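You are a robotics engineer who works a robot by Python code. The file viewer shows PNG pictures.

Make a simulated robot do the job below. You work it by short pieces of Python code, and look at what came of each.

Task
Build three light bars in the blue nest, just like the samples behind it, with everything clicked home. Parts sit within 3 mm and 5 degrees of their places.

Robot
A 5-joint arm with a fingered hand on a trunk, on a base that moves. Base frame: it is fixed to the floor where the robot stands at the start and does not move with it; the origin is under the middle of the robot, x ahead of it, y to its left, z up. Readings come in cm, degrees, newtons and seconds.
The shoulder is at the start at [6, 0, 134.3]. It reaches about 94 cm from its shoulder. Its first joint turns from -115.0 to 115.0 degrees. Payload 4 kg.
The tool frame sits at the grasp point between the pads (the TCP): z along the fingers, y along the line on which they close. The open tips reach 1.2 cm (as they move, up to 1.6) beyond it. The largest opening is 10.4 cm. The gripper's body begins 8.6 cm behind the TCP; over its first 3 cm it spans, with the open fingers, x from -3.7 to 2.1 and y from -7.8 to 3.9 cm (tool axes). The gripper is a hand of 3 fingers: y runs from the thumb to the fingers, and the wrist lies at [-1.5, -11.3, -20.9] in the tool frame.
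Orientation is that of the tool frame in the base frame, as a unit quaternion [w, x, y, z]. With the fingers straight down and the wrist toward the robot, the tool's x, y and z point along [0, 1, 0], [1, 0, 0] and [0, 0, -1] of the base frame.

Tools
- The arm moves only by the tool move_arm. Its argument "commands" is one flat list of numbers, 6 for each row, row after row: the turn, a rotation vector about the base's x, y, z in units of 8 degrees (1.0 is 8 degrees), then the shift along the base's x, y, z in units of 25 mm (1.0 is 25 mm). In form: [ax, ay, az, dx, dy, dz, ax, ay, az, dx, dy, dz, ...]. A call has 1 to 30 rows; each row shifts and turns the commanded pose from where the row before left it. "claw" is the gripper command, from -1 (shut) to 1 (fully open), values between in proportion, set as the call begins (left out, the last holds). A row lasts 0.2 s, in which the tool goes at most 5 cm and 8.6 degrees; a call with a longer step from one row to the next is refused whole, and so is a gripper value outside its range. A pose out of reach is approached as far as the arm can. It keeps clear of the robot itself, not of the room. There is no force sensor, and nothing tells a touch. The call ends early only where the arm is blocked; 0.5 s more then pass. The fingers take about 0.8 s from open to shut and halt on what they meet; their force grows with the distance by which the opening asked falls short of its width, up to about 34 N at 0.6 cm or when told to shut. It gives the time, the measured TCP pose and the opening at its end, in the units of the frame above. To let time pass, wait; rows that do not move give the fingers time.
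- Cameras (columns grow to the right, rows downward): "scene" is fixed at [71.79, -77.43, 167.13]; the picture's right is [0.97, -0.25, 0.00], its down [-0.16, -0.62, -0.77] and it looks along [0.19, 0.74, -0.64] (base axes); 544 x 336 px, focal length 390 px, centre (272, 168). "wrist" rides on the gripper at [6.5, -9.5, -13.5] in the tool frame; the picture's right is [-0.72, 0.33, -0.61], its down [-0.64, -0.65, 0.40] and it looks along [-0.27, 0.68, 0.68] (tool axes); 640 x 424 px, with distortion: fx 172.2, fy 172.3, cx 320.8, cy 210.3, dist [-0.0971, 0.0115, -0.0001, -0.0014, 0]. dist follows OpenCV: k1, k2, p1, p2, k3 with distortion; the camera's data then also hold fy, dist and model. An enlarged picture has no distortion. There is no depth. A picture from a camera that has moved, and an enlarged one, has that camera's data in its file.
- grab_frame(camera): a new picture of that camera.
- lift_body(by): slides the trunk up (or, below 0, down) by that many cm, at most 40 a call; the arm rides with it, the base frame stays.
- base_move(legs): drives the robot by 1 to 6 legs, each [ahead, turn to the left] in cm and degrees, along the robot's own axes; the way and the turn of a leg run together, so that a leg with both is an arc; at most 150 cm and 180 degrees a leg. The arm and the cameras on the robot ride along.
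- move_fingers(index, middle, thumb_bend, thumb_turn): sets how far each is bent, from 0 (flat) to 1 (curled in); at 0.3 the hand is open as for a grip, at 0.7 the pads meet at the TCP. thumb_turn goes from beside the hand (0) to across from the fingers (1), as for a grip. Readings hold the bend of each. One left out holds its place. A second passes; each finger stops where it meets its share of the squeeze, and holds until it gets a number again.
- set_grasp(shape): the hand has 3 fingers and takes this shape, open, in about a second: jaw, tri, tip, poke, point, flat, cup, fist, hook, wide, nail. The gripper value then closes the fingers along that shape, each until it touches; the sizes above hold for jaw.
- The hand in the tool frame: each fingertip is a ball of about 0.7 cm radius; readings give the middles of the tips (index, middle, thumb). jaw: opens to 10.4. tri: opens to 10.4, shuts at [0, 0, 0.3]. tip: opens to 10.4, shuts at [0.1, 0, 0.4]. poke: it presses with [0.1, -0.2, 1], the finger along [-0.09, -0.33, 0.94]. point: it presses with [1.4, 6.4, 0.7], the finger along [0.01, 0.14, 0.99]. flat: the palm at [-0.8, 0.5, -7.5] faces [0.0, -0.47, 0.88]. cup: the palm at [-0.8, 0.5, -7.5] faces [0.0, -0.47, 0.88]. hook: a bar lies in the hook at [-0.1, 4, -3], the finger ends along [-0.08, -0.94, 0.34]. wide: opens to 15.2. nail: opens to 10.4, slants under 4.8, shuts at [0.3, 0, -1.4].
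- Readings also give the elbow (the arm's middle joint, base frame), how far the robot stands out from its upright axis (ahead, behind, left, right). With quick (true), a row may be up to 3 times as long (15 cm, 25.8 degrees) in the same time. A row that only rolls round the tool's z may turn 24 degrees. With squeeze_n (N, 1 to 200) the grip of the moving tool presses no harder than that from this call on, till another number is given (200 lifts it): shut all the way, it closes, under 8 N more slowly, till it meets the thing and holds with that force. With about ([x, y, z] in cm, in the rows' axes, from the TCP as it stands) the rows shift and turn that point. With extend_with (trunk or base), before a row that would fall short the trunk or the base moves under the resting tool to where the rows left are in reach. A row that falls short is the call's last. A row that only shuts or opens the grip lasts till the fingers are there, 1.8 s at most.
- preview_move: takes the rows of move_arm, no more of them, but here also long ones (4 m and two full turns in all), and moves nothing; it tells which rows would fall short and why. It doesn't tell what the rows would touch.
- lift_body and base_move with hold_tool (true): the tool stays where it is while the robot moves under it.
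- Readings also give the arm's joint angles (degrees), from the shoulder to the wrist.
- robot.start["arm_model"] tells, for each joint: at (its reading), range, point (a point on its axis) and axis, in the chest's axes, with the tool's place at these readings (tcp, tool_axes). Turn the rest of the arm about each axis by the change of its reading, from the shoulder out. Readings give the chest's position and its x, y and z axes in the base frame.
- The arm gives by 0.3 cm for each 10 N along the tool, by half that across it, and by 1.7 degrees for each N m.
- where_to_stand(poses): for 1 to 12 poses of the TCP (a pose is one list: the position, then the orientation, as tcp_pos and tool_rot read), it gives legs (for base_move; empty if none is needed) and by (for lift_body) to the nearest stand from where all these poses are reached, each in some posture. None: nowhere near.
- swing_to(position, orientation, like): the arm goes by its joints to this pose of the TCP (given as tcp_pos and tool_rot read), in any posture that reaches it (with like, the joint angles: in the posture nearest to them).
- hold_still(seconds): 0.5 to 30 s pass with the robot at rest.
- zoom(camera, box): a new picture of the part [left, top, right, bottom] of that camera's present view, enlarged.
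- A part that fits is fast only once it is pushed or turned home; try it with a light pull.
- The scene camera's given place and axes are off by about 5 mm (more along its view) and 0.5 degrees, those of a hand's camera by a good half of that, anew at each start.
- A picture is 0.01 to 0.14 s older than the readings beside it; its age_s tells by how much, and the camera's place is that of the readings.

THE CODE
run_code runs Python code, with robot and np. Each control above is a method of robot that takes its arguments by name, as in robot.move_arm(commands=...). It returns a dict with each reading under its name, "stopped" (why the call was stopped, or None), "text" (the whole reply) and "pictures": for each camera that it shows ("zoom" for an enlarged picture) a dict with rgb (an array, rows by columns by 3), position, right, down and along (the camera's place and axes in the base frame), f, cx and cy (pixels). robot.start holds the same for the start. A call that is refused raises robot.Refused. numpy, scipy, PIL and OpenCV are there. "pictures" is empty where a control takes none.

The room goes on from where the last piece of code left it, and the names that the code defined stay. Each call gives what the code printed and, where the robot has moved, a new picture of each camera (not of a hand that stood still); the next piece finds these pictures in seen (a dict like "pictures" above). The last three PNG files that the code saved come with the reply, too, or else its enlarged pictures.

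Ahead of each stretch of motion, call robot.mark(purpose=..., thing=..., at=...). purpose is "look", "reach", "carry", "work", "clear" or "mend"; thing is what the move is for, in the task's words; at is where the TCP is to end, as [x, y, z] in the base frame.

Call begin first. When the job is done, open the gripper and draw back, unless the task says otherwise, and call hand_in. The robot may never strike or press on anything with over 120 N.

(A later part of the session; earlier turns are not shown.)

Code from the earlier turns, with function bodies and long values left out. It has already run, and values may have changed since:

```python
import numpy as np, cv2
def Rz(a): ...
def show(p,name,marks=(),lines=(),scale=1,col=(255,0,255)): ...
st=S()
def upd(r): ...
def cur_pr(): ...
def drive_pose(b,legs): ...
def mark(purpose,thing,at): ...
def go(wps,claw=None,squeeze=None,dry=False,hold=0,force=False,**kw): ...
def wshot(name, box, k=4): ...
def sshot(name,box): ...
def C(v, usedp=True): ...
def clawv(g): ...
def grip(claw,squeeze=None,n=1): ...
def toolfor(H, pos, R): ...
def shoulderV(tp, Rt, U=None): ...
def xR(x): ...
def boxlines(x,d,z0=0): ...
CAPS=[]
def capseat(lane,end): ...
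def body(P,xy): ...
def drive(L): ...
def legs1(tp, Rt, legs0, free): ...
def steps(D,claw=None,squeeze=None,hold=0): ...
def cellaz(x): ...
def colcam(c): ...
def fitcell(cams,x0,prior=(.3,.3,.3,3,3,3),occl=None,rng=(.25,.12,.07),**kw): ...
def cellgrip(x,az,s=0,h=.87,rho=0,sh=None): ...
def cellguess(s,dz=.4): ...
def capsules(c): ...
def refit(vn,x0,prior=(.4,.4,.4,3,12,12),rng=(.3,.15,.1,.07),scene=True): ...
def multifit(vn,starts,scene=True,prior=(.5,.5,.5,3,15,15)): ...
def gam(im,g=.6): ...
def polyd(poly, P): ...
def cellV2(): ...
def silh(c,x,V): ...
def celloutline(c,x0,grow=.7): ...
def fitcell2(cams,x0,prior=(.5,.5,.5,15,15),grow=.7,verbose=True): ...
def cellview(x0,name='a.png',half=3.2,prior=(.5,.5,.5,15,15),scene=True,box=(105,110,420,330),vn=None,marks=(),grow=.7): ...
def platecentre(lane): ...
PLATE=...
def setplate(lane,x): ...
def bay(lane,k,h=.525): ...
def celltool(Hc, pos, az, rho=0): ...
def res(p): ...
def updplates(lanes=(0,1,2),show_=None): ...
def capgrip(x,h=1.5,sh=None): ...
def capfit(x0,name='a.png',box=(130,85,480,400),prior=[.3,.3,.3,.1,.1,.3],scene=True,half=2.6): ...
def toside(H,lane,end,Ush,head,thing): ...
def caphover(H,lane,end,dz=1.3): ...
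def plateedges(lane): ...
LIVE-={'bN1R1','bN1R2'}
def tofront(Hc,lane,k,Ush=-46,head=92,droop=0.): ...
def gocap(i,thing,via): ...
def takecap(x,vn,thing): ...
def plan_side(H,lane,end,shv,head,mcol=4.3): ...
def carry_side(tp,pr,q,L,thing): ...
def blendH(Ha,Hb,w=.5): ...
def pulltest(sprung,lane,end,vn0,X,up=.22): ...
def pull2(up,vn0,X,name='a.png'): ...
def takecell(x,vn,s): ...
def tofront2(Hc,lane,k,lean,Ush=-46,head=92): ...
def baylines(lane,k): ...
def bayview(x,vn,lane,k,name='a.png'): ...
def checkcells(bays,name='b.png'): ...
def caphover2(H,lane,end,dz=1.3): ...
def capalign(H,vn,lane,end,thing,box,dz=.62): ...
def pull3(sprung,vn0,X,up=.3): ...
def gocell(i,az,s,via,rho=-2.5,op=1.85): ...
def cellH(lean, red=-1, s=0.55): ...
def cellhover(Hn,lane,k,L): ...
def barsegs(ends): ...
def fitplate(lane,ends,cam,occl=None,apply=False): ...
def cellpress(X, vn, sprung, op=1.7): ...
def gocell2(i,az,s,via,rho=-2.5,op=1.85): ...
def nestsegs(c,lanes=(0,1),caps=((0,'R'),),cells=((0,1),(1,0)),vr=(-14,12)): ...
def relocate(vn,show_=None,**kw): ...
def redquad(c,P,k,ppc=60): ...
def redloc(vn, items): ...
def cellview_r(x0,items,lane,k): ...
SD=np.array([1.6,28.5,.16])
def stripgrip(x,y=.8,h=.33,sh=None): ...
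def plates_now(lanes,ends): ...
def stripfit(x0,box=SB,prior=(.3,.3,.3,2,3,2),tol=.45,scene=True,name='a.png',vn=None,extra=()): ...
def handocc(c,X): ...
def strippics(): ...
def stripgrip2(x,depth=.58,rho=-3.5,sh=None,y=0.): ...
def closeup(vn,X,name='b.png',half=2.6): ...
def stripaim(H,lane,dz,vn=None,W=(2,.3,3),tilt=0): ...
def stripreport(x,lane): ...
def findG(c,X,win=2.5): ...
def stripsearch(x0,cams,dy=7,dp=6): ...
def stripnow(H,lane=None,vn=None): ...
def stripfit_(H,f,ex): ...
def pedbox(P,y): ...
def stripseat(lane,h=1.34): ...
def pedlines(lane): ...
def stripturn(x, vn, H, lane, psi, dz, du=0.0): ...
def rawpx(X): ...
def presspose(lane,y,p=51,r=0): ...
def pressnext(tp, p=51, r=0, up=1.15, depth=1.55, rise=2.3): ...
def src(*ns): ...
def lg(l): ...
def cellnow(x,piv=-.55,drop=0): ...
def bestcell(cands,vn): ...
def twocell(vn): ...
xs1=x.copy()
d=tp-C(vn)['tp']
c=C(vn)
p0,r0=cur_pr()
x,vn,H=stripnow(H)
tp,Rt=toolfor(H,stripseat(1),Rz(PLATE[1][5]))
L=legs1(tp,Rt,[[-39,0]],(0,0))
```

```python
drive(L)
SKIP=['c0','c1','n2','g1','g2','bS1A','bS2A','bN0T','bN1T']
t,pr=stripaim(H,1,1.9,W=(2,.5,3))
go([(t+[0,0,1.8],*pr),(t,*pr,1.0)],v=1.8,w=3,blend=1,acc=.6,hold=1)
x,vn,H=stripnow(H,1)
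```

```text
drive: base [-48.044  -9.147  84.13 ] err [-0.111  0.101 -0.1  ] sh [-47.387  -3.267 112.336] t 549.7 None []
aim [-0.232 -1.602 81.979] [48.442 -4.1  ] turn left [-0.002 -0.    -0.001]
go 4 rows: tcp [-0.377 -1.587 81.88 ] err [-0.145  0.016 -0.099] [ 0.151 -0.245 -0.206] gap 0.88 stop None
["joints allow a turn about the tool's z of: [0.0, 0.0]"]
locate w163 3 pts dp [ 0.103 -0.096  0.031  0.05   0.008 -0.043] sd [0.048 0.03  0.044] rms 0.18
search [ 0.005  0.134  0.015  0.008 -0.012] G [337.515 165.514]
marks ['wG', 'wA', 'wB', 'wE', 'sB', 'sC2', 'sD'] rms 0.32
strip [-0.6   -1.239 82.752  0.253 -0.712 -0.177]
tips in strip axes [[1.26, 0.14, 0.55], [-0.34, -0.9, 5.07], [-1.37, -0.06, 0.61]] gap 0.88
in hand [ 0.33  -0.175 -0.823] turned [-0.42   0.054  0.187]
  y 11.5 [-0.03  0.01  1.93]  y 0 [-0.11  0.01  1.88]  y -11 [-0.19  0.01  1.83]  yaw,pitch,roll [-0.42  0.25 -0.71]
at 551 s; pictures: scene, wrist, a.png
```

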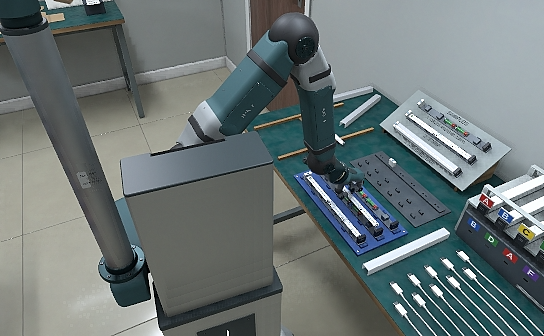

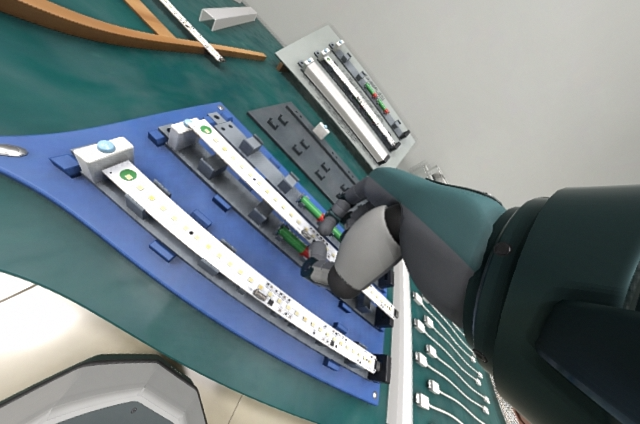

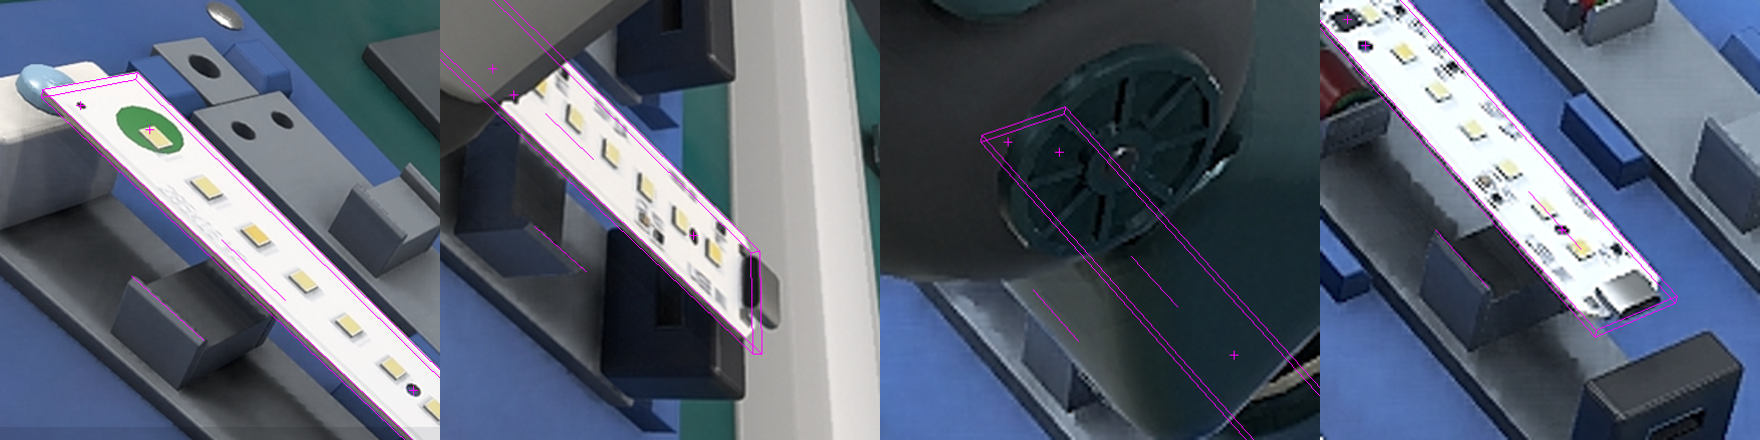

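```python
mark('work','LED strip',st.p+[.1,0,-1.9])
t,pr=stripaim(H,1,.6,vn=vn,W=(1,.3,3))
go([(t+[0,0,.7],*pr),(t,*pr,.6)],v=.8,w=2,blend=.3,acc=.4,hold=1)
x,vn,H=stripnow(H,1)
```

```text
aim [-0.233 -1.6   80.68 ] [48.865 -4.246] turn left [-0.007 -0.001 -0.001]
go 2 rows: tcp [-0.346 -1.838 80.52 ] err [-0.072 -0.241 -0.078] [-0.132 -0.067  0.013] gap 0.88 stop None
["joints allow a turn about the tool's z of: [0.0, 0.0]"]
locate w164 3 pts dp [-0.044  0.064  0.042  0.089 -0.059  0.058] sd [0.045 0.03  0.042] rms 0.11
search [ 0.028 -0.063  0.006  0.013  0.005] G [337.484 165.424]
marks ['wG', 'wA', 'wB', 'wE', 'sB', 'sC2', 'sD'] rms 0.33
strip [-0.524 -1.398 81.421 -0.163  0.47   0.206]
tips in strip axes [[1.25, 0.14, 0.56], [-0.39, -0.91, 5.07], [-1.38, -0.07, 0.6]] gap 0.88
in hand [ 0.336 -0.17  -0.824] turned [ 0.508  0.004 -0.014]
  y 11.5 [-0.03 -0.15  0.52]  y 0 [-0.04 -0.15  0.55]  y -11 [-0.04 -0.15  0.58]  yaw,pitch,roll [-0.04 -0.16  0.47]
at 553 s; pictures: scene, wrist, a.png
```

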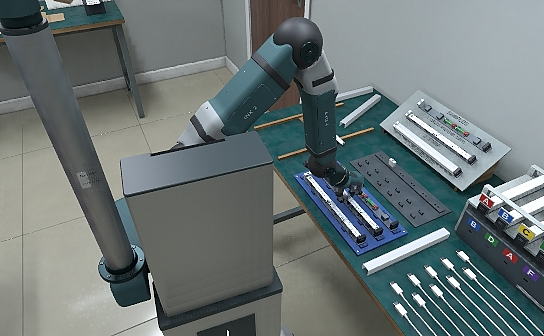

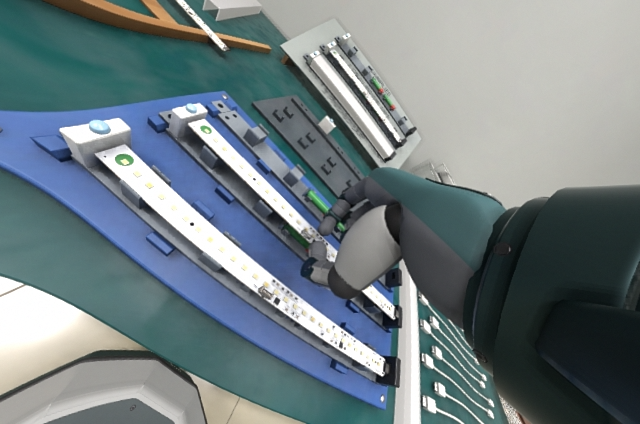

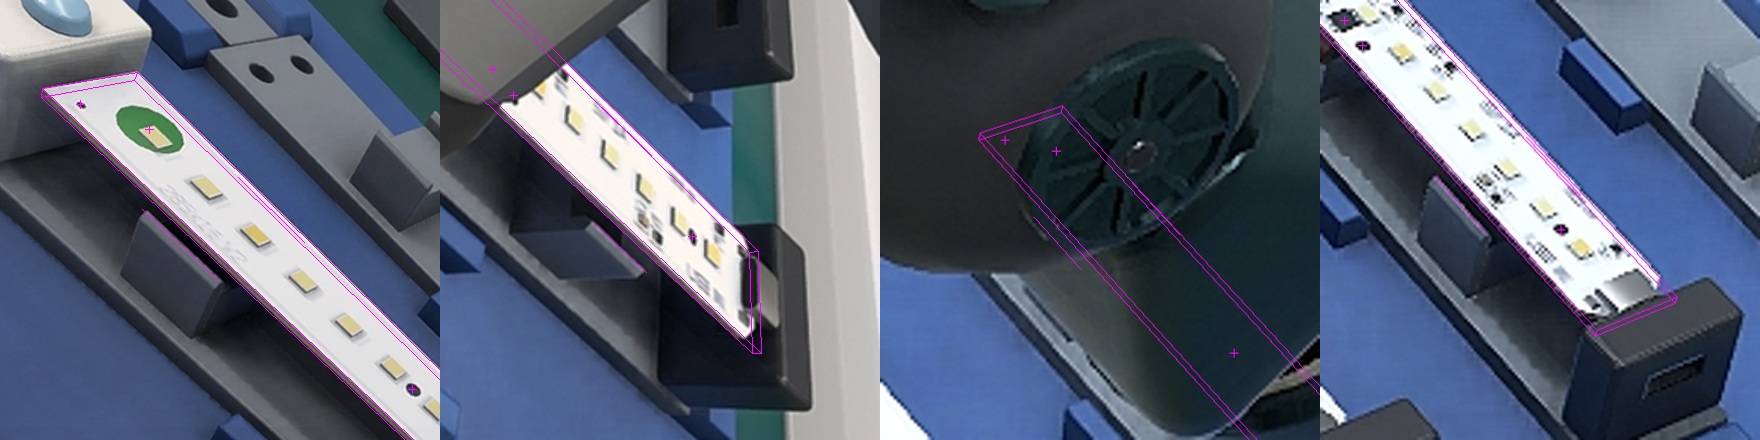

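```python
steps([(.02,.1,-.12),(0,0,-.22),(0,0,-.2),(0,0,-.16)],hold=1)
x,vn,H=stripnow(H,1)
```

```text
steps: tcp [-0.175 -1.647 80.37 ] moved [ 0.17  0.19 -0.15] asked [ 0.02  0.1  -0.7 ] gap 0.96 None t 553.8
locate w165 3 pts dp [0.012 0.074 0.017 0.047 0.036 0.048] sd [0.045 0.029 0.038] rms 0.11
search [ 7.11  -0.105 -0.011  0.047  0.061] G [256.02  185.947]
marks ['wG', 'wA', 'wB', 'wE', 'sB', 'sC2', 'sD'] rms 0.68
strip [-0.496 -1.205 81.202 -0.028  0.572  7.332]
tips in strip axes [[1.22, 0.17, 0.51], [-0.63, -0.89, 5.05], [-1.39, 0.06, 0.55]] gap 0.96
in hand [ 0.38  -0.165 -0.867] turned [-0.009  0.599 -7.203]
  y 11.5 [-1.43 -0.05  0.33]  y 0 [-0.01  0.04  0.33]  y -11 [1.35 0.13 0.33]  yaw,pitch,roll [7.09 0.01 0.57]
at 554 s; pictures: scene, wrist, a.png
```

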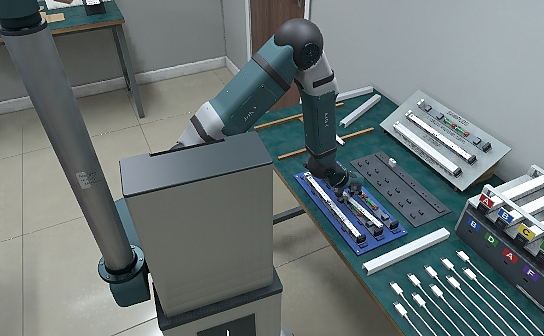

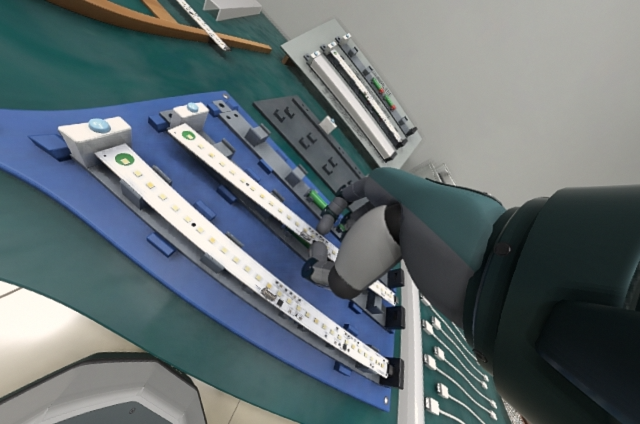

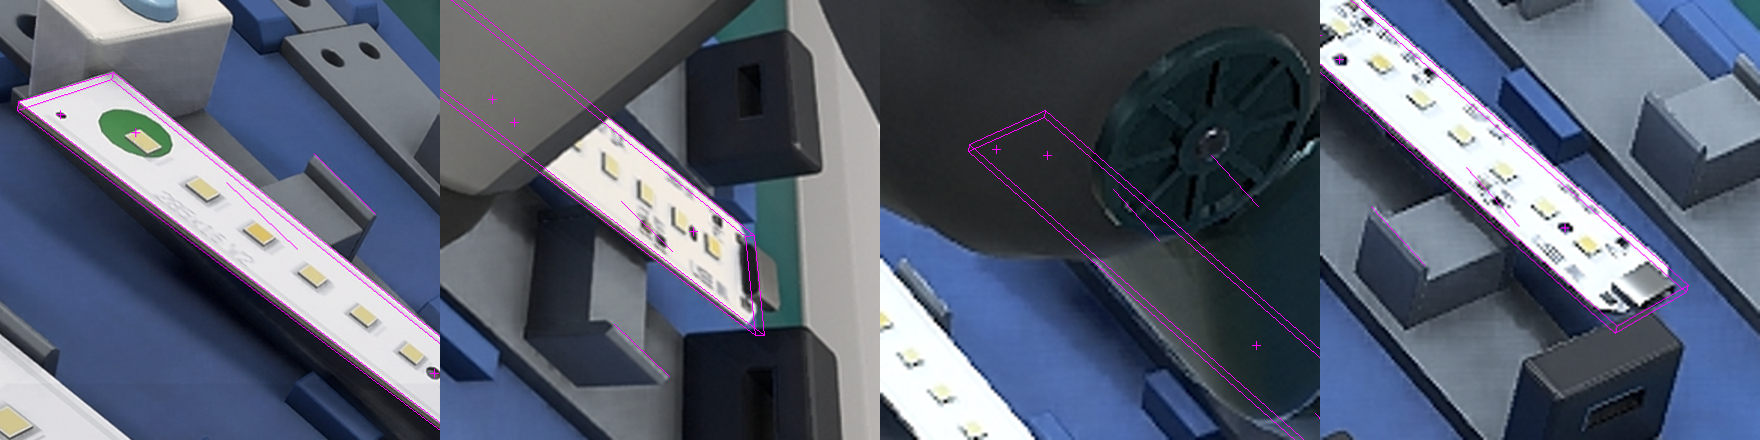

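```python
mark('mend','LED strip',st.p+[0,0,.35])
steps([(0,0,.3),(0,0,.3),(0,0,.2)],hold=1)
x,vn,H=stripnow(H,1)
```

```text
steps: tcp [-0.215 -1.589 80.61 ] moved [-0.039  0.059  0.24 ] asked [0.  0.  0.8] gap 0.85 None t 555.1
locate w166 3 pts dp [0.022 0.022 0.017 0.001 0.011 0.052] sd [0.044 0.028 0.039] rms 0.09
search [-9.283 -1.009 -0.018 -0.075 -0.041] G [355.07 171.45]
marks ['wG', 'wA', 'wB', 'wD', 'wE', 'sB', 'sC2', 'sD'] rms 0.34
strip [-0.568 -1.237 81.411 -0.943 -5.164 -1.768]
tips in strip axes [[1.25, 0.26, 0.58], [0.14, -1.01, 4.73], [-1.18, -0.14, 0.62]] gap 0.85
in hand [ 0.298 -0.267 -0.787] turned [-5.635 -1.609  9.448]
  y 11.5 [0.33 0.   0.37]  y 0 [-0.08  0.01  0.54]  y -11 [-0.47  0.02  0.7 ]  yaw,pitch,roll [-2.05 -0.86 -5.18]
at 555 s; pictures: scene, wrist, a.png
```

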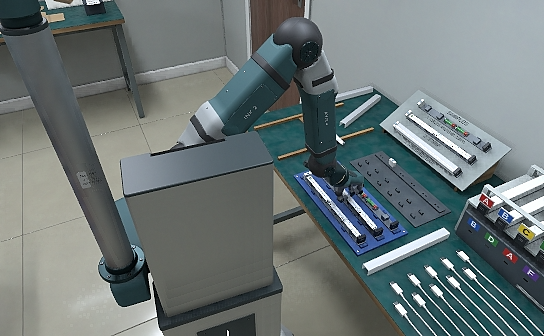

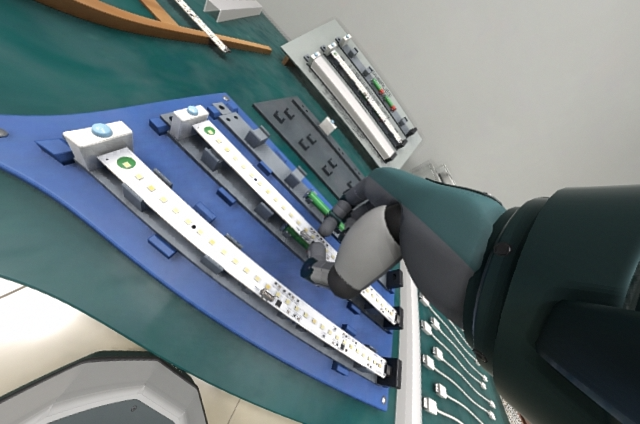

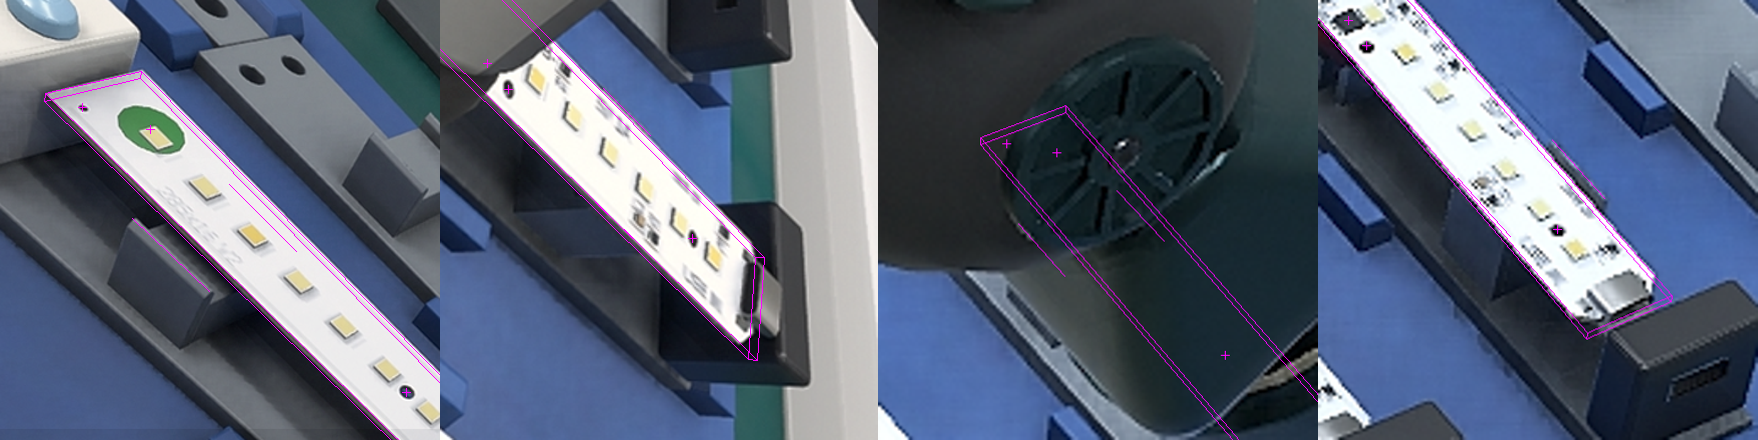

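```python
t,pr=stripturn(x,vn,H,1,2.05,1.08)
p0,r0=cur_pr()
go([(st.p+[0,0,.3],p0,r0),(t,*pr,.5)],v=.5,w=1.2,blend=.2,acc=.3,hold=1)
x,vn,H=stripnow(H,1)
```

```text
aim [-0.136 -1.569 81.209] [48.985 -6.714] turn left [-1.545 -0.    -0.001]
go 3 rows: tcp [-0.226 -1.597 81.22 ] err [-0.102  0.011  0.061] [-0.032 -0.037 -0.197] gap 0.85 stop None
["joints allow a turn about the tool's z of: [0.0, 0.0]"]
locate w167 3 pts dp [-0.097  0.004 -0.029 -0.039 -0.002 -0.052] sd [0.044 0.028 0.04 ] rms 0.2
search [ 0.107 -0.072  0.013  0.013  0.004] G [354.304 171.654]
marks ['wG', 'wA', 'wB', 'wD', 'wE', 'sB', 'sC2', 'sD'] rms 0.69
strip [-0.477 -1.209 82.068 -2.378 -5.825  0.304]
tips in strip axes [[1.25, 0.26, 0.55], [0.15, -0.94, 4.56], [-1.19, -0.14, 0.62]] gap 0.85
in hand [ 0.294 -0.259 -0.797] turned [-0.604 -0.088 -0.096]
  y 11.5 [0.02 0.03 0.72]  y 0 [0.01 0.04 1.2 ]  y -11 [-0.    0.05  1.65]  yaw,pitch,roll [-0.06 -2.39 -5.82]
at 556 s; pictures: scene, wrist, a.png
```

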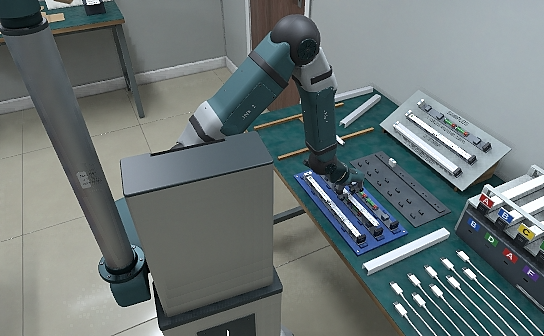

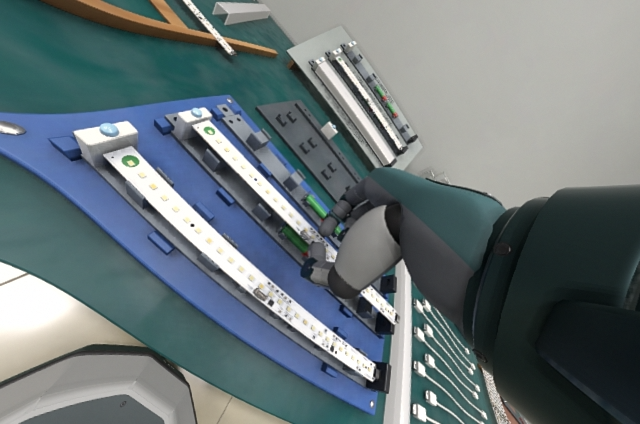

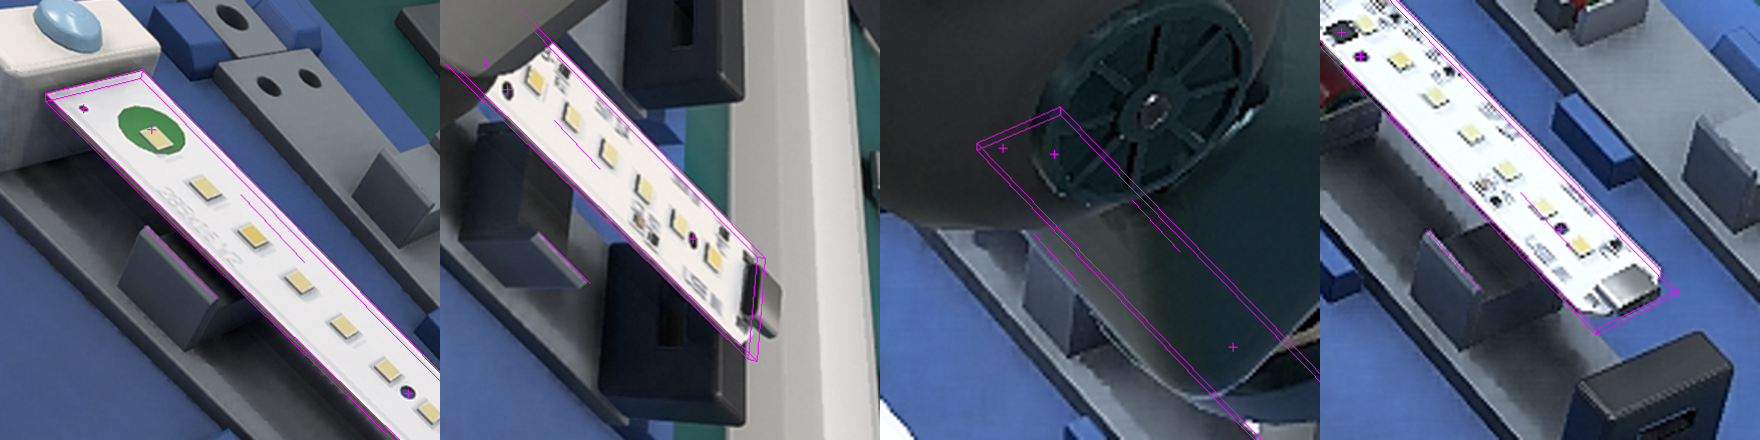

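```python
mark('work','LED strip',st.p+[0,0,-1.3])
steps([(0,0,-.25),(0,0,-.25),(0,0,-.2)],hold=1)
x,vn,H=stripnow(H,1)
```

```text
steps: tcp [-0.181 -1.473 80.63 ] moved [ 0.045  0.124 -0.59 ] asked [ 0.   0.  -0.7] gap 0.85 None t 557.0
locate w168 3 pts dp [ 0.008  0.053 -0.002 -0.03   0.014 -0.082] sd [0.044 0.028 0.038] rms 0.11
search [ 0.193  0.378  0.02   0.001 -0.022] G [354.88  169.725]
marks ['wG', 'wA', 'wB', 'wD', 'wE', 'sB', 'sC2', 'sD'] rms 0.43
strip [-0.529 -1.25  81.372 -2.158 -6.186  0.31 ]
tips in strip axes [[1.25, 0.27, 0.54], [0.19, -0.92, 4.56], [-1.18, -0.13, 0.63]] gap 0.85
in hand [ 0.29  -0.263 -0.795] turned [-0.548  0.221  0.021]
  y 11.5 [-0.03 -0.01  0.06]  y 0 [-0.04 -0.    0.5 ]  y -11 [-0.05  0.01  0.92]  yaw,pitch,roll [-0.05 -2.17 -6.18]
at 557 s; pictures: scene, wrist, a.png
```

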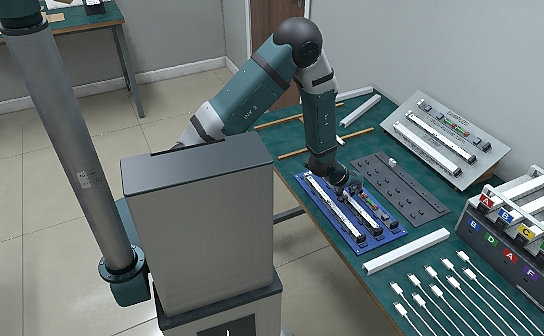

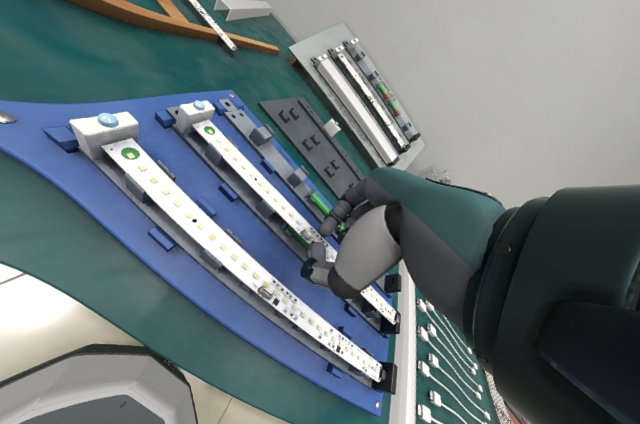

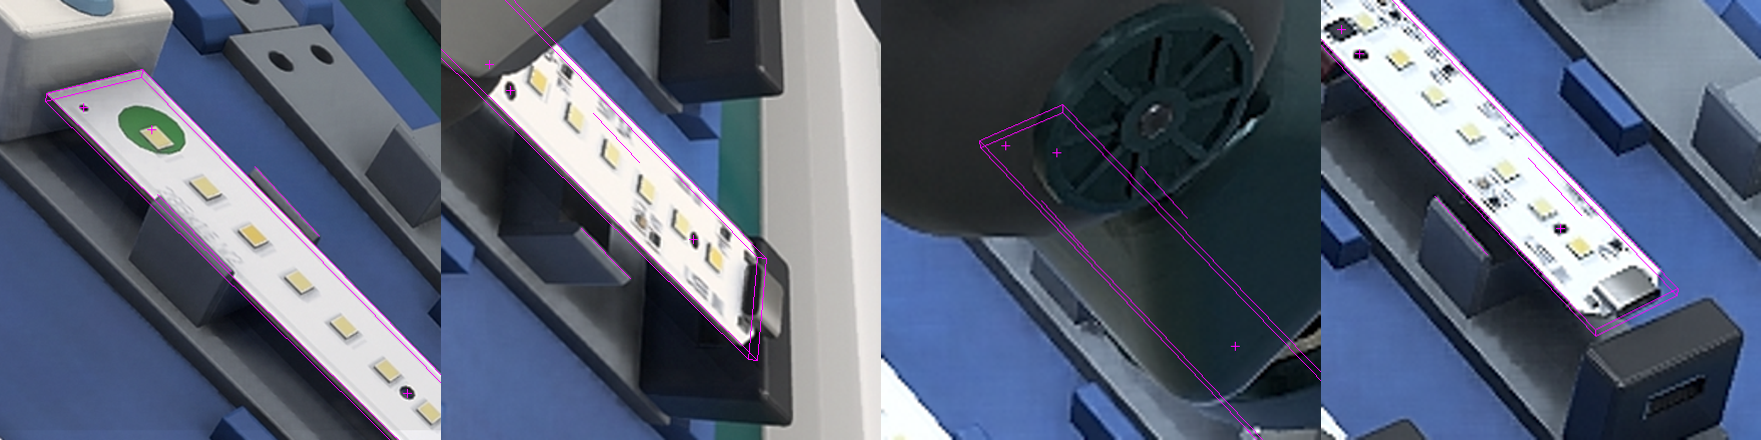

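```python
steps([(.02,0,-.15),(0,0,-.15)],hold=1)
x,vn,H=stripnow(H,1)
```

```text
steps: tcp [-0.183 -1.585 80.23 ] moved [-0.002 -0.112 -0.4  ] asked [ 0.02  0.   -0.3 ] gap 0.89 None t 557.7
locate w169 3 pts dp [ 0.033  0.014 -0.055  0.054 -0.063  0.066] sd [0.044 0.028 0.038] rms 0.15
search [ 0.462  0.971  0.067  0.026 -0.012] G [355.624 161.464]
marks ['wG', 'wA', 'wB', 'wE', 'sB', 'sC2', 'sD'] rms 0.41
strip [-0.451 -1.244 81.107 -1.231 -1.648  0.688]
tips in strip axes [[1.2, 0.22, 0.51], [-0.26, -0.86, 4.55], [-1.27, -0.15, 0.64]] gap 0.89
in hand [ 0.296 -0.185 -0.815] turned [ 4.505  1.293 -0.587]
  y 11.5 [-0.05  0.   -0.01]  y 0 [0.04 0.   0.24]  y -11 [0.12 0.01 0.47]  yaw,pitch,roll [ 0.42 -1.24 -1.64]
at 558 s; pictures: scene, wrist, a.png
```

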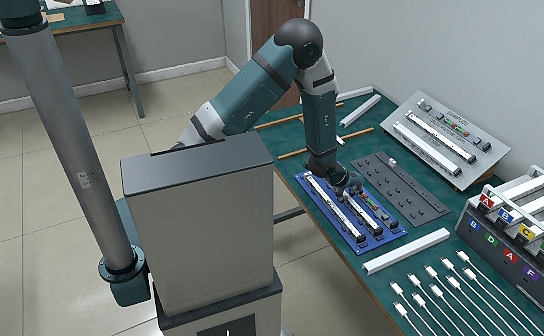

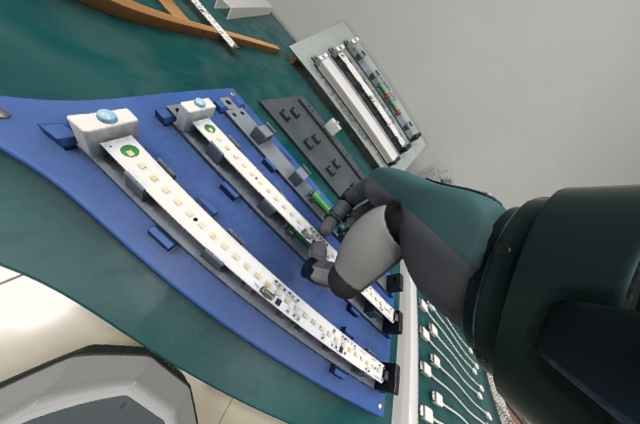

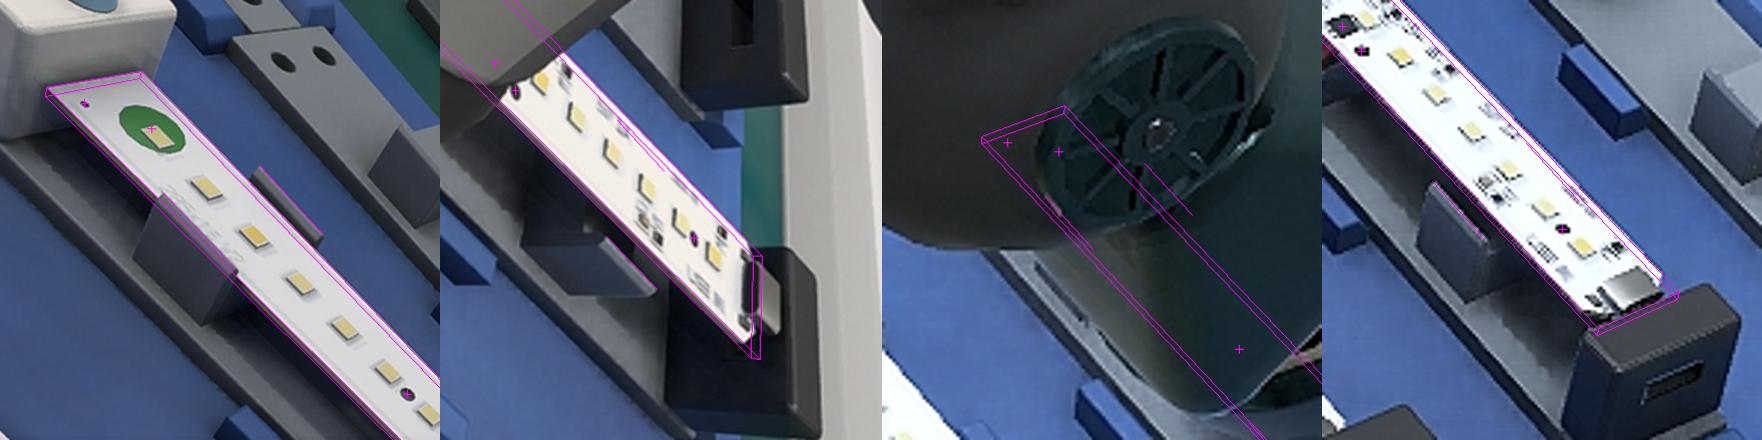

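```python
steps([(-.06,0,-.03),(0,0,-.13),(0,0,-.13)],hold=1)
x,vn,H=stripnow(H,1)
```

```text
steps: tcp [-0.307 -1.489 79.99 ] moved [-0.124  0.096 -0.24 ] asked [-0.06  0.   -0.29] gap 0.92 None t 558.6
locate w170 3 pts dp [ 0.049  0.     0.083  0.034 -0.1   -0.009] sd [0.049 0.03  0.042] rms 0.13
search [-0.376  0.476  0.016  0.027  0.025] G [360.956 153.871]
marks ['wG', 'wA', 'wB', 'wE', 'sB', 'sC2', 'sD'] rms 0.4
strip [-0.479 -1.149 80.89  -0.451  0.175  0.47 ]
tips in strip axes [[1.22, 0.1, 0.59], [-0.42, -0.81, 4.54], [-1.31, -0.15, 0.58]] gap 0.92
in hand [ 0.299 -0.167 -0.831] turned [1.75  0.845 0.172]
  y 11.5 [-0.03  0.1  -0.07]  y 0 [0.01 0.1  0.02]  y -11 [0.05 0.1  0.1 ]  yaw,pitch,roll [ 0.22 -0.45  0.18]
at 559 s; pictures: scene, wrist, a.png
```

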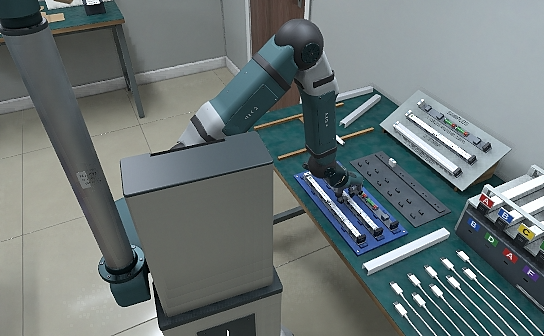

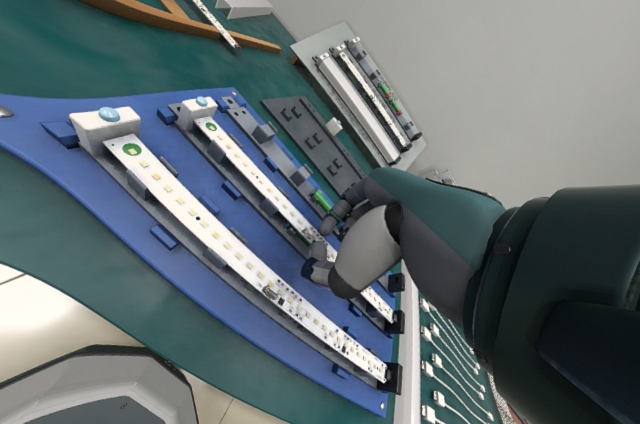

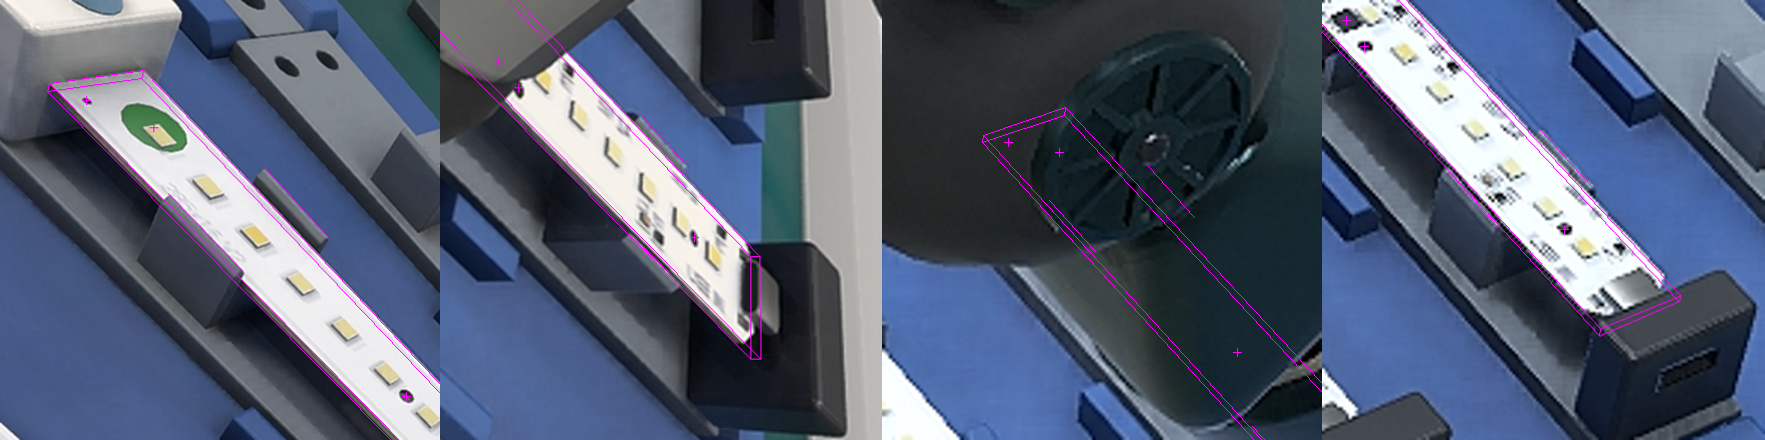

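```python
steps([(0,-.07,-.15),(0,0,-.25),(0,0,-.25)],hold=2)
x,vn,H=stripnow(H,1)
```

```text
steps: tcp [-0.313 -1.773 79.78 ] moved [-0.006 -0.284 -0.21 ] asked [ 0.   -0.07 -0.65] gap 1.12 None t 559.7
locate w171 2 pts dp [-0.02   0.092  0.054  0.066 -0.043  0.042] sd [0.05  0.032 0.043] rms 0.2
search [0.169 0.772 0.091 0.118 0.002] G [367.383 141.765]
marks ['wG', 'wA', 'wB', 'wE', 'sB', 'sC2', 'sD'] rms 0.6
strip [-0.484 -1.264 80.825 -0.008  0.817  0.316]
tips in strip axes [[1.24, 0.28, 0.54], [-0.55, -0.79, 4.4], [-1.47, -0.13, 0.56]] gap 1.12
in hand [ 0.299 -0.096 -0.967] turned [0.881 0.656 0.041]
  y 11.5 [-0.01 -0.02 -0.05]  y 0 [ 0.01 -0.02 -0.05]  y -11 [ 0.02 -0.02 -0.05]  yaw,pitch,roll [ 0.07 -0.01  0.82]
at 560 s; pictures: scene, wrist, a.png
```

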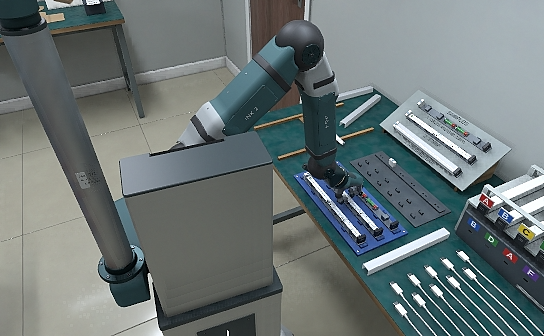

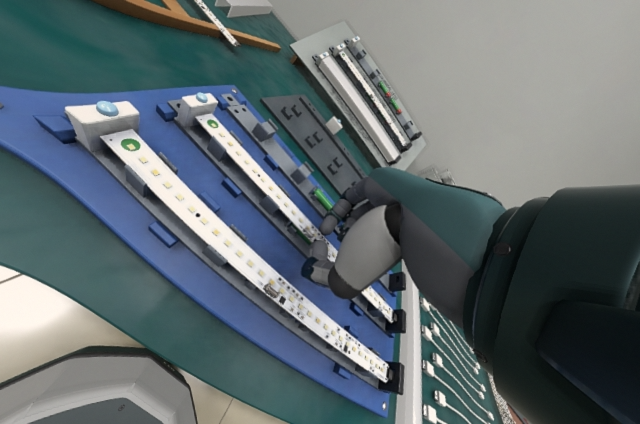

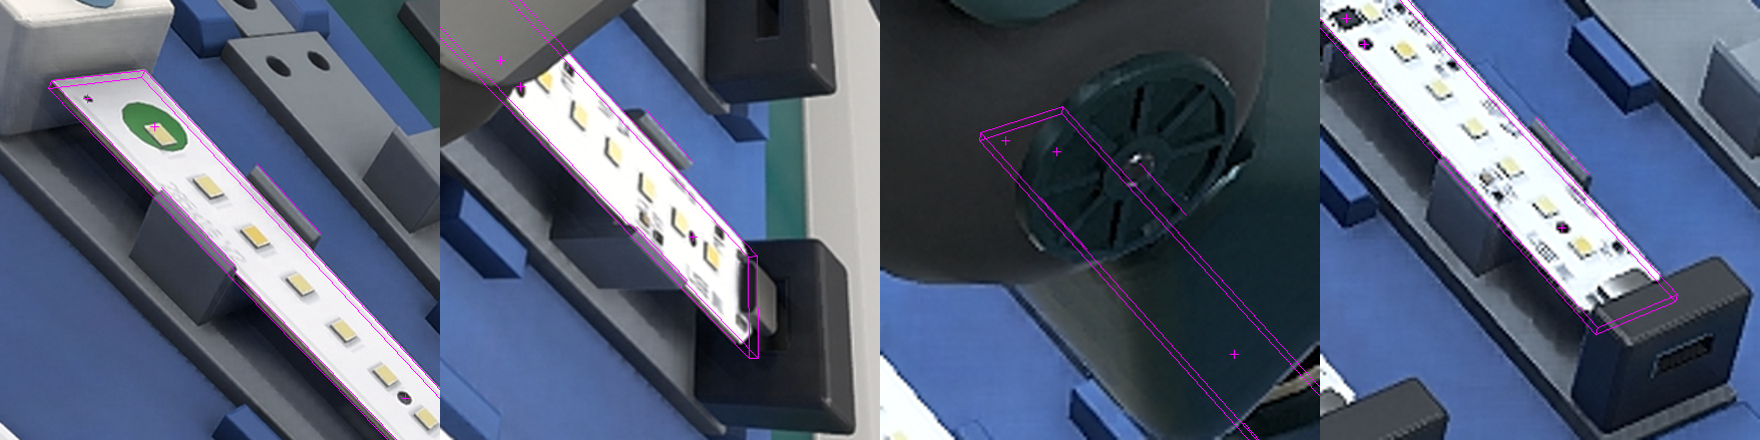

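```python
mark('clear','LED strip',st.p+[0,0,4])
steps([(0,0,.2),(0,0,.15)],claw=clawv(2.4),squeeze=34,hold=2)
for a in (22,24,26,28):
    b=drive_pose(st.base,[[a,0]]); sh=np.r_[body(b[None],(6,0))[0]+(st.sh[:2]-body(st.base[None],(6,0))[0]),st.sh[2]]
    tp,R,pr,th=capgrip(CAPS[1],sh=sh); Hn=(R.T@(CAPS[1][:3]-tp),R.T@xR(CAPS[1]))
    tq,Rt=toolfor(Hn,capseat(2,'L'),Rz(90+PLATE[2][5]))
    print(a,sh.round(1),'theta %.1f'%th,pr,'V for U=-9.5,-11:',round(shoulderV(tq,Rt,-9.5),1),round(shoulderV(tq,Rt,-10),1),round(shoulderV(tq,Rt,-11),1))
```

```text
steps: tcp [-0.191 -1.675 79.64 ] moved [ 0.122  0.098 -0.14 ] asked [0.   0.   0.35] gap 2.53 None t 560.8
22 [-45.   18.7 112.4] theta 8.1 [ 52.255 -13.241] V for U=-9.5,-11: -70.7 -73.4 -78.9
24 [-44.8  20.7 112.4] theta 9.3 [ 52.018 -15.178] V for U=-9.5,-11: -58.9 -61.2 -66.0
26 [-44.6  22.7 112.4] theta 10.5 [ 51.746 -17.109] V for U=-9.5,-11: -49.8 -51.9 -56.1
28 [-44.4  24.7 112.4] theta 11.7 [ 51.44  -19.035] V for U=-9.5,-11: -42.5 -44.4 -48.2
at 561 s; pictures: scene, wrist
```

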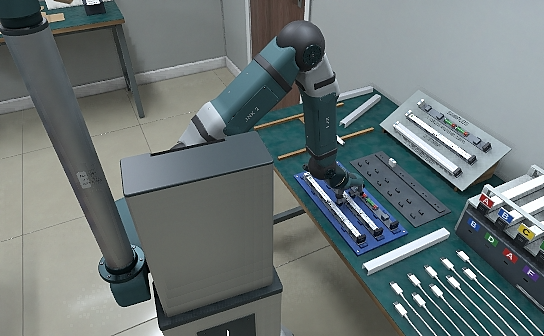

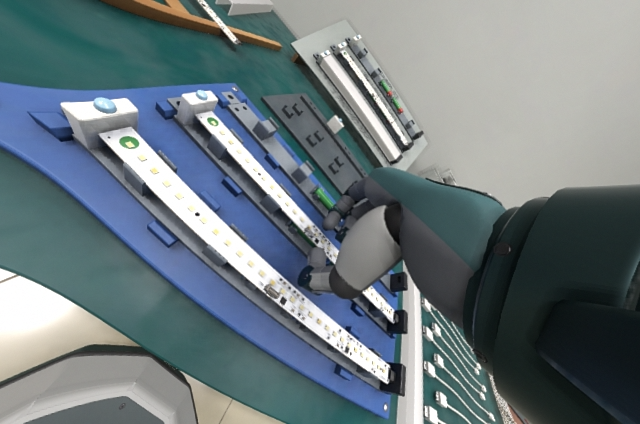

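```python
L=[[23.9,0]]
b=drive_pose(st.base,L); sh=np.r_[body(b[None],(6,0))[0]+(st.sh[:2]-body(st.base[None],(6,0))[0]),st.sh[2]]
tp,R,pr,th=capgrip(CAPS[1],sh=sh); off=sh-st.sh; p0,r0=cur_pr()
go([(st.p+[0,0,1.2],p0,r0,1),(st.p+[.3,0,4.5],p0,r0),(tp+[-3,0,7.0]-off,*pr)],v=4.5,blend=2.5,acc=1.2)
mark('reach','white end cap',tp)
drive(L)
c=C(sshot('sp',[290,150,420,260])); LL=[]
for l in(0,1): LL+=boxlines(np.r_[stripseat(l)+[-.02,0,-.2],0,0,PLATE[l][5]],SD)
gam(show(c,None,[],LL,scale=1.4),.9).save('b.png')
updplates((2,))
SKIP=['n2','g1','g2','bS1A','bS2A','bN0T','bN1T','c0']
tp,R,pr,th=capgrip(CAPS[1]); print(tp,pr,th)
upd(robot.set_grasp(shape='tip'))
go([(tp+[-.4,0,3.8],*pr),(tp+[0,0,2.3],*pr,1.5)],claw=clawv(2.4),squeeze=34,v=2.2,blend=1.2,hold=1)
x,vn=capfit(CAPS[1].copy(),prior=[.2,.2,.05,.1,.1,1.5]); print(x-CAPS[1])
```

```text
go 10 rows: tcp [ 18.139 -16.84   88.29 ] err [0.16  0.008 0.022] [0.023 0.325 0.157] gap 2.54 stop None
["joints allow a turn about the tool's z of: [0.0, 0.0]"]
drive: base [-45.887  14.161  84.43 ] err [-0.282 -0.488  0.3  ] sh [-44.975  20.052 112.356] t 565.0 None []
plate 2 3 pose [ 5.218 -1.163 79.53   0.     0.     0.217] sd [0.04  0.019 0.003 0.01  0.02  0.138] rms 0.06
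   shift [-0.001  0.     0.     0.     0.    -0.001]
[23.423  6.925 81.268] [ 52.099 -14.543] 8.867870081739246
go 4 rows: tcp [23.378  6.996 83.67 ] err [-0.045  0.071  0.102] [ 0.296 -0.059 -0.165] gap 2.82 stop None
["joints allow a turn about the tool's z of: [0.0, 0.0]"]
locate w172 1 pts dp [-0.002  0.018  0.001  0.019  0.002  0.078] sd [0.033 0.031 0.046] rms 0.08
fit [23.451  6.993 79.367  0.007  0.041  0.226] d [ 0.068  0.044 -0.033  0.007  0.041  0.004] n [99, 113] inl 0.96
euler [0.226 0.041 0.007] tips in cap axes [[1.85, 0.04, 3.9], [-2.44, 0.0, 3.93]] gap 2.82 in hand [0.623 0.031 4.26 ]
[ 0.068  0.044 -0.033  0.008  0.041  0.004]
at 567 s; pictures: scene, wrist, b.png, a.png
```

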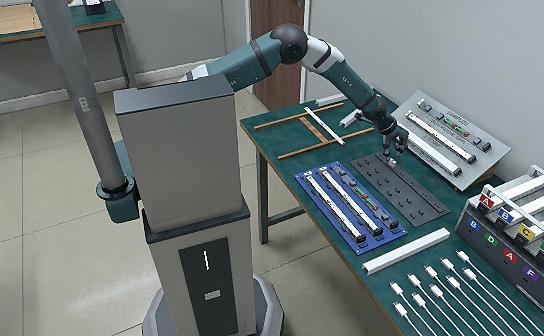

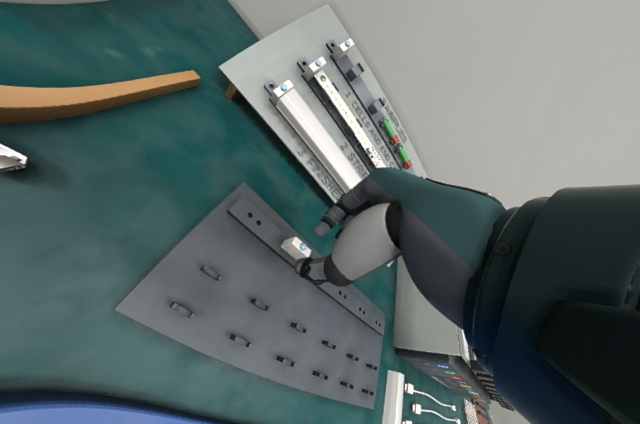

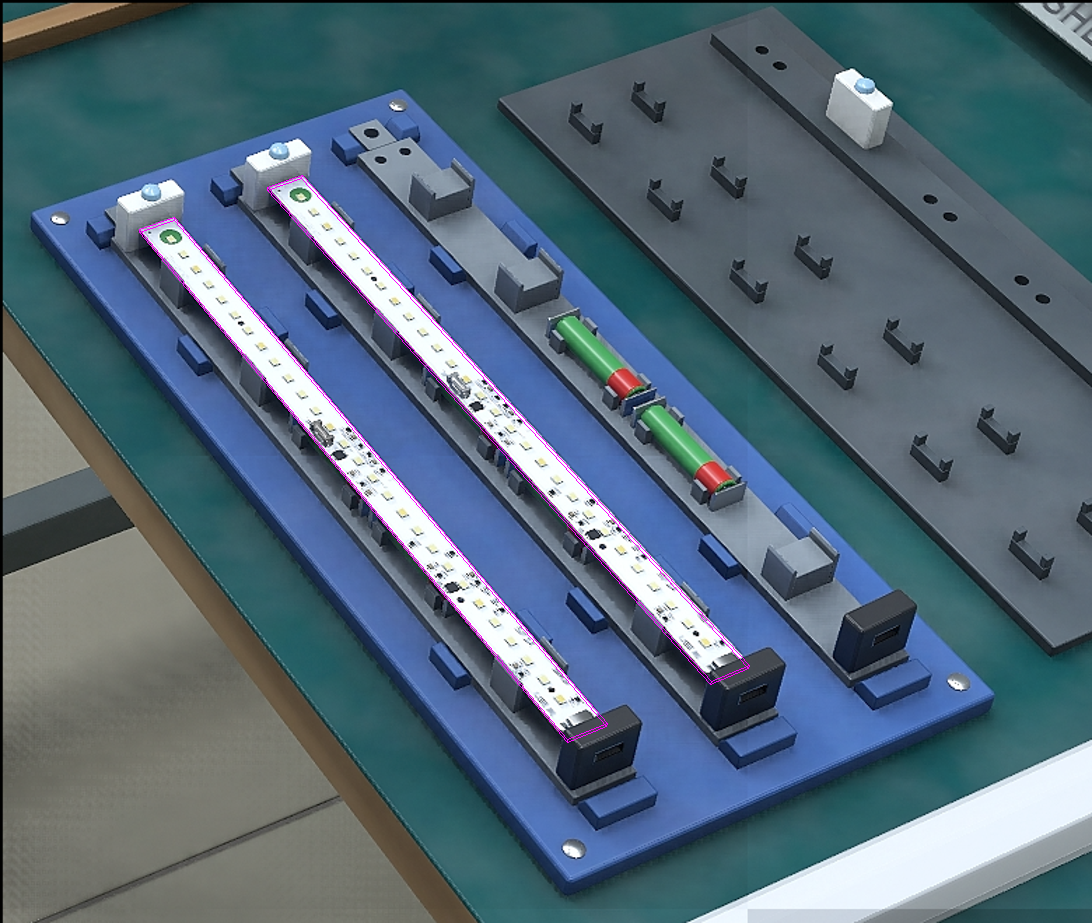

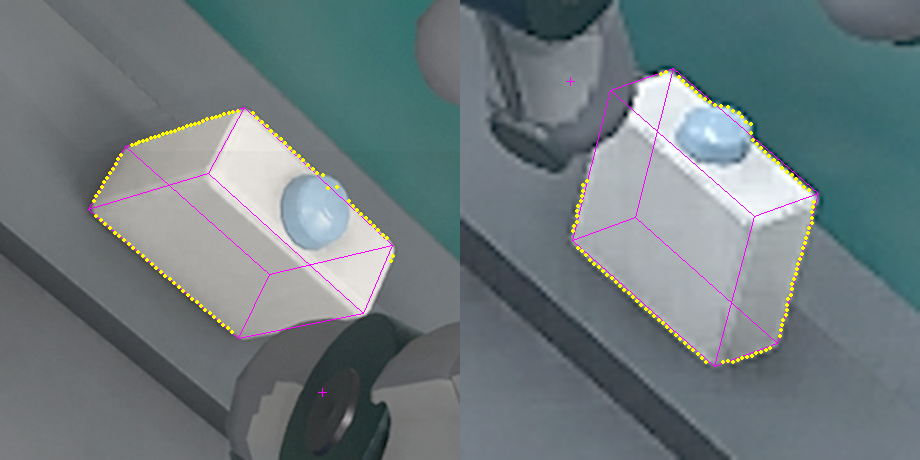

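```python
wshot(vn+'s',[255,60,375,200],6)['pose']=vn; vnS=vn
x[3:5]=0; LIVE.discard('c1')
H,vn=takecap(x,vn,'white end cap')
seat,tp,pr,q,L=plan_side(H,2,'L',(-10,-62),6)
gam(show(C(vnS+'s'),None,scale=1.2),1.1).save('b.png')
```

```text
d [ 0.076 -0.043 -2.437]
steps: tcp [23.435  6.975 81.12 ] moved [ 0.057 -0.022 -2.55 ] asked [ 0.076 -0.043 -2.437] gap 2.06 None t 568.8
grip: tcp [23.437  6.984 81.11 ] gap 0.5 tips [[0.09, 0.85, 0.37], [-0.94, -0.27, -5.32], [-0.08, -1.1, 0.16]] None t 570.3
steps: tcp [23.621  6.937 84.66 ] moved [ 0.184 -0.047  3.55 ] asked [0.  0.  3.5] gap 0.47 None t 571.6
locate w173 0 pts dp [ 0.047 -0.01   0.038  0.016 -0.051  0.041] sd [0.06 0.06 0.06] rms None
fit [23.394  7.002 82.87   0.743  1.889 -1.232] d [-0.142  0.019  0.116  0.367  1.908 -0.984] n [69, 72] inl 0.96
euler [-1.22   1.897  0.723] tips in cap axes [[0.94, -0.06, 1.34], [-0.97, -0.15, 1.58]] gap 0.47 in hand [ 0.314 -0.182  1.724]
H [ 0.314 -0.182  1.724] turn from nominal [2.035 0.359 0.689]
exact V -71.73186824474128 pr [ 50.146 -15.126] err [-0.058 -0.287 -0.92 ] q [-72.275  73.647  50.067  16.432 -15.126] 66.04517952644039
legs [[-59.87, 28.41], [-34.83, -39.95], [26.5, -66.89]] cost 8.5 margins [np.float64(4.3), np.float64(8.7), np.float64(18.8)]
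at 572 s; pictures: scene, wrist, a.png, b.png
```

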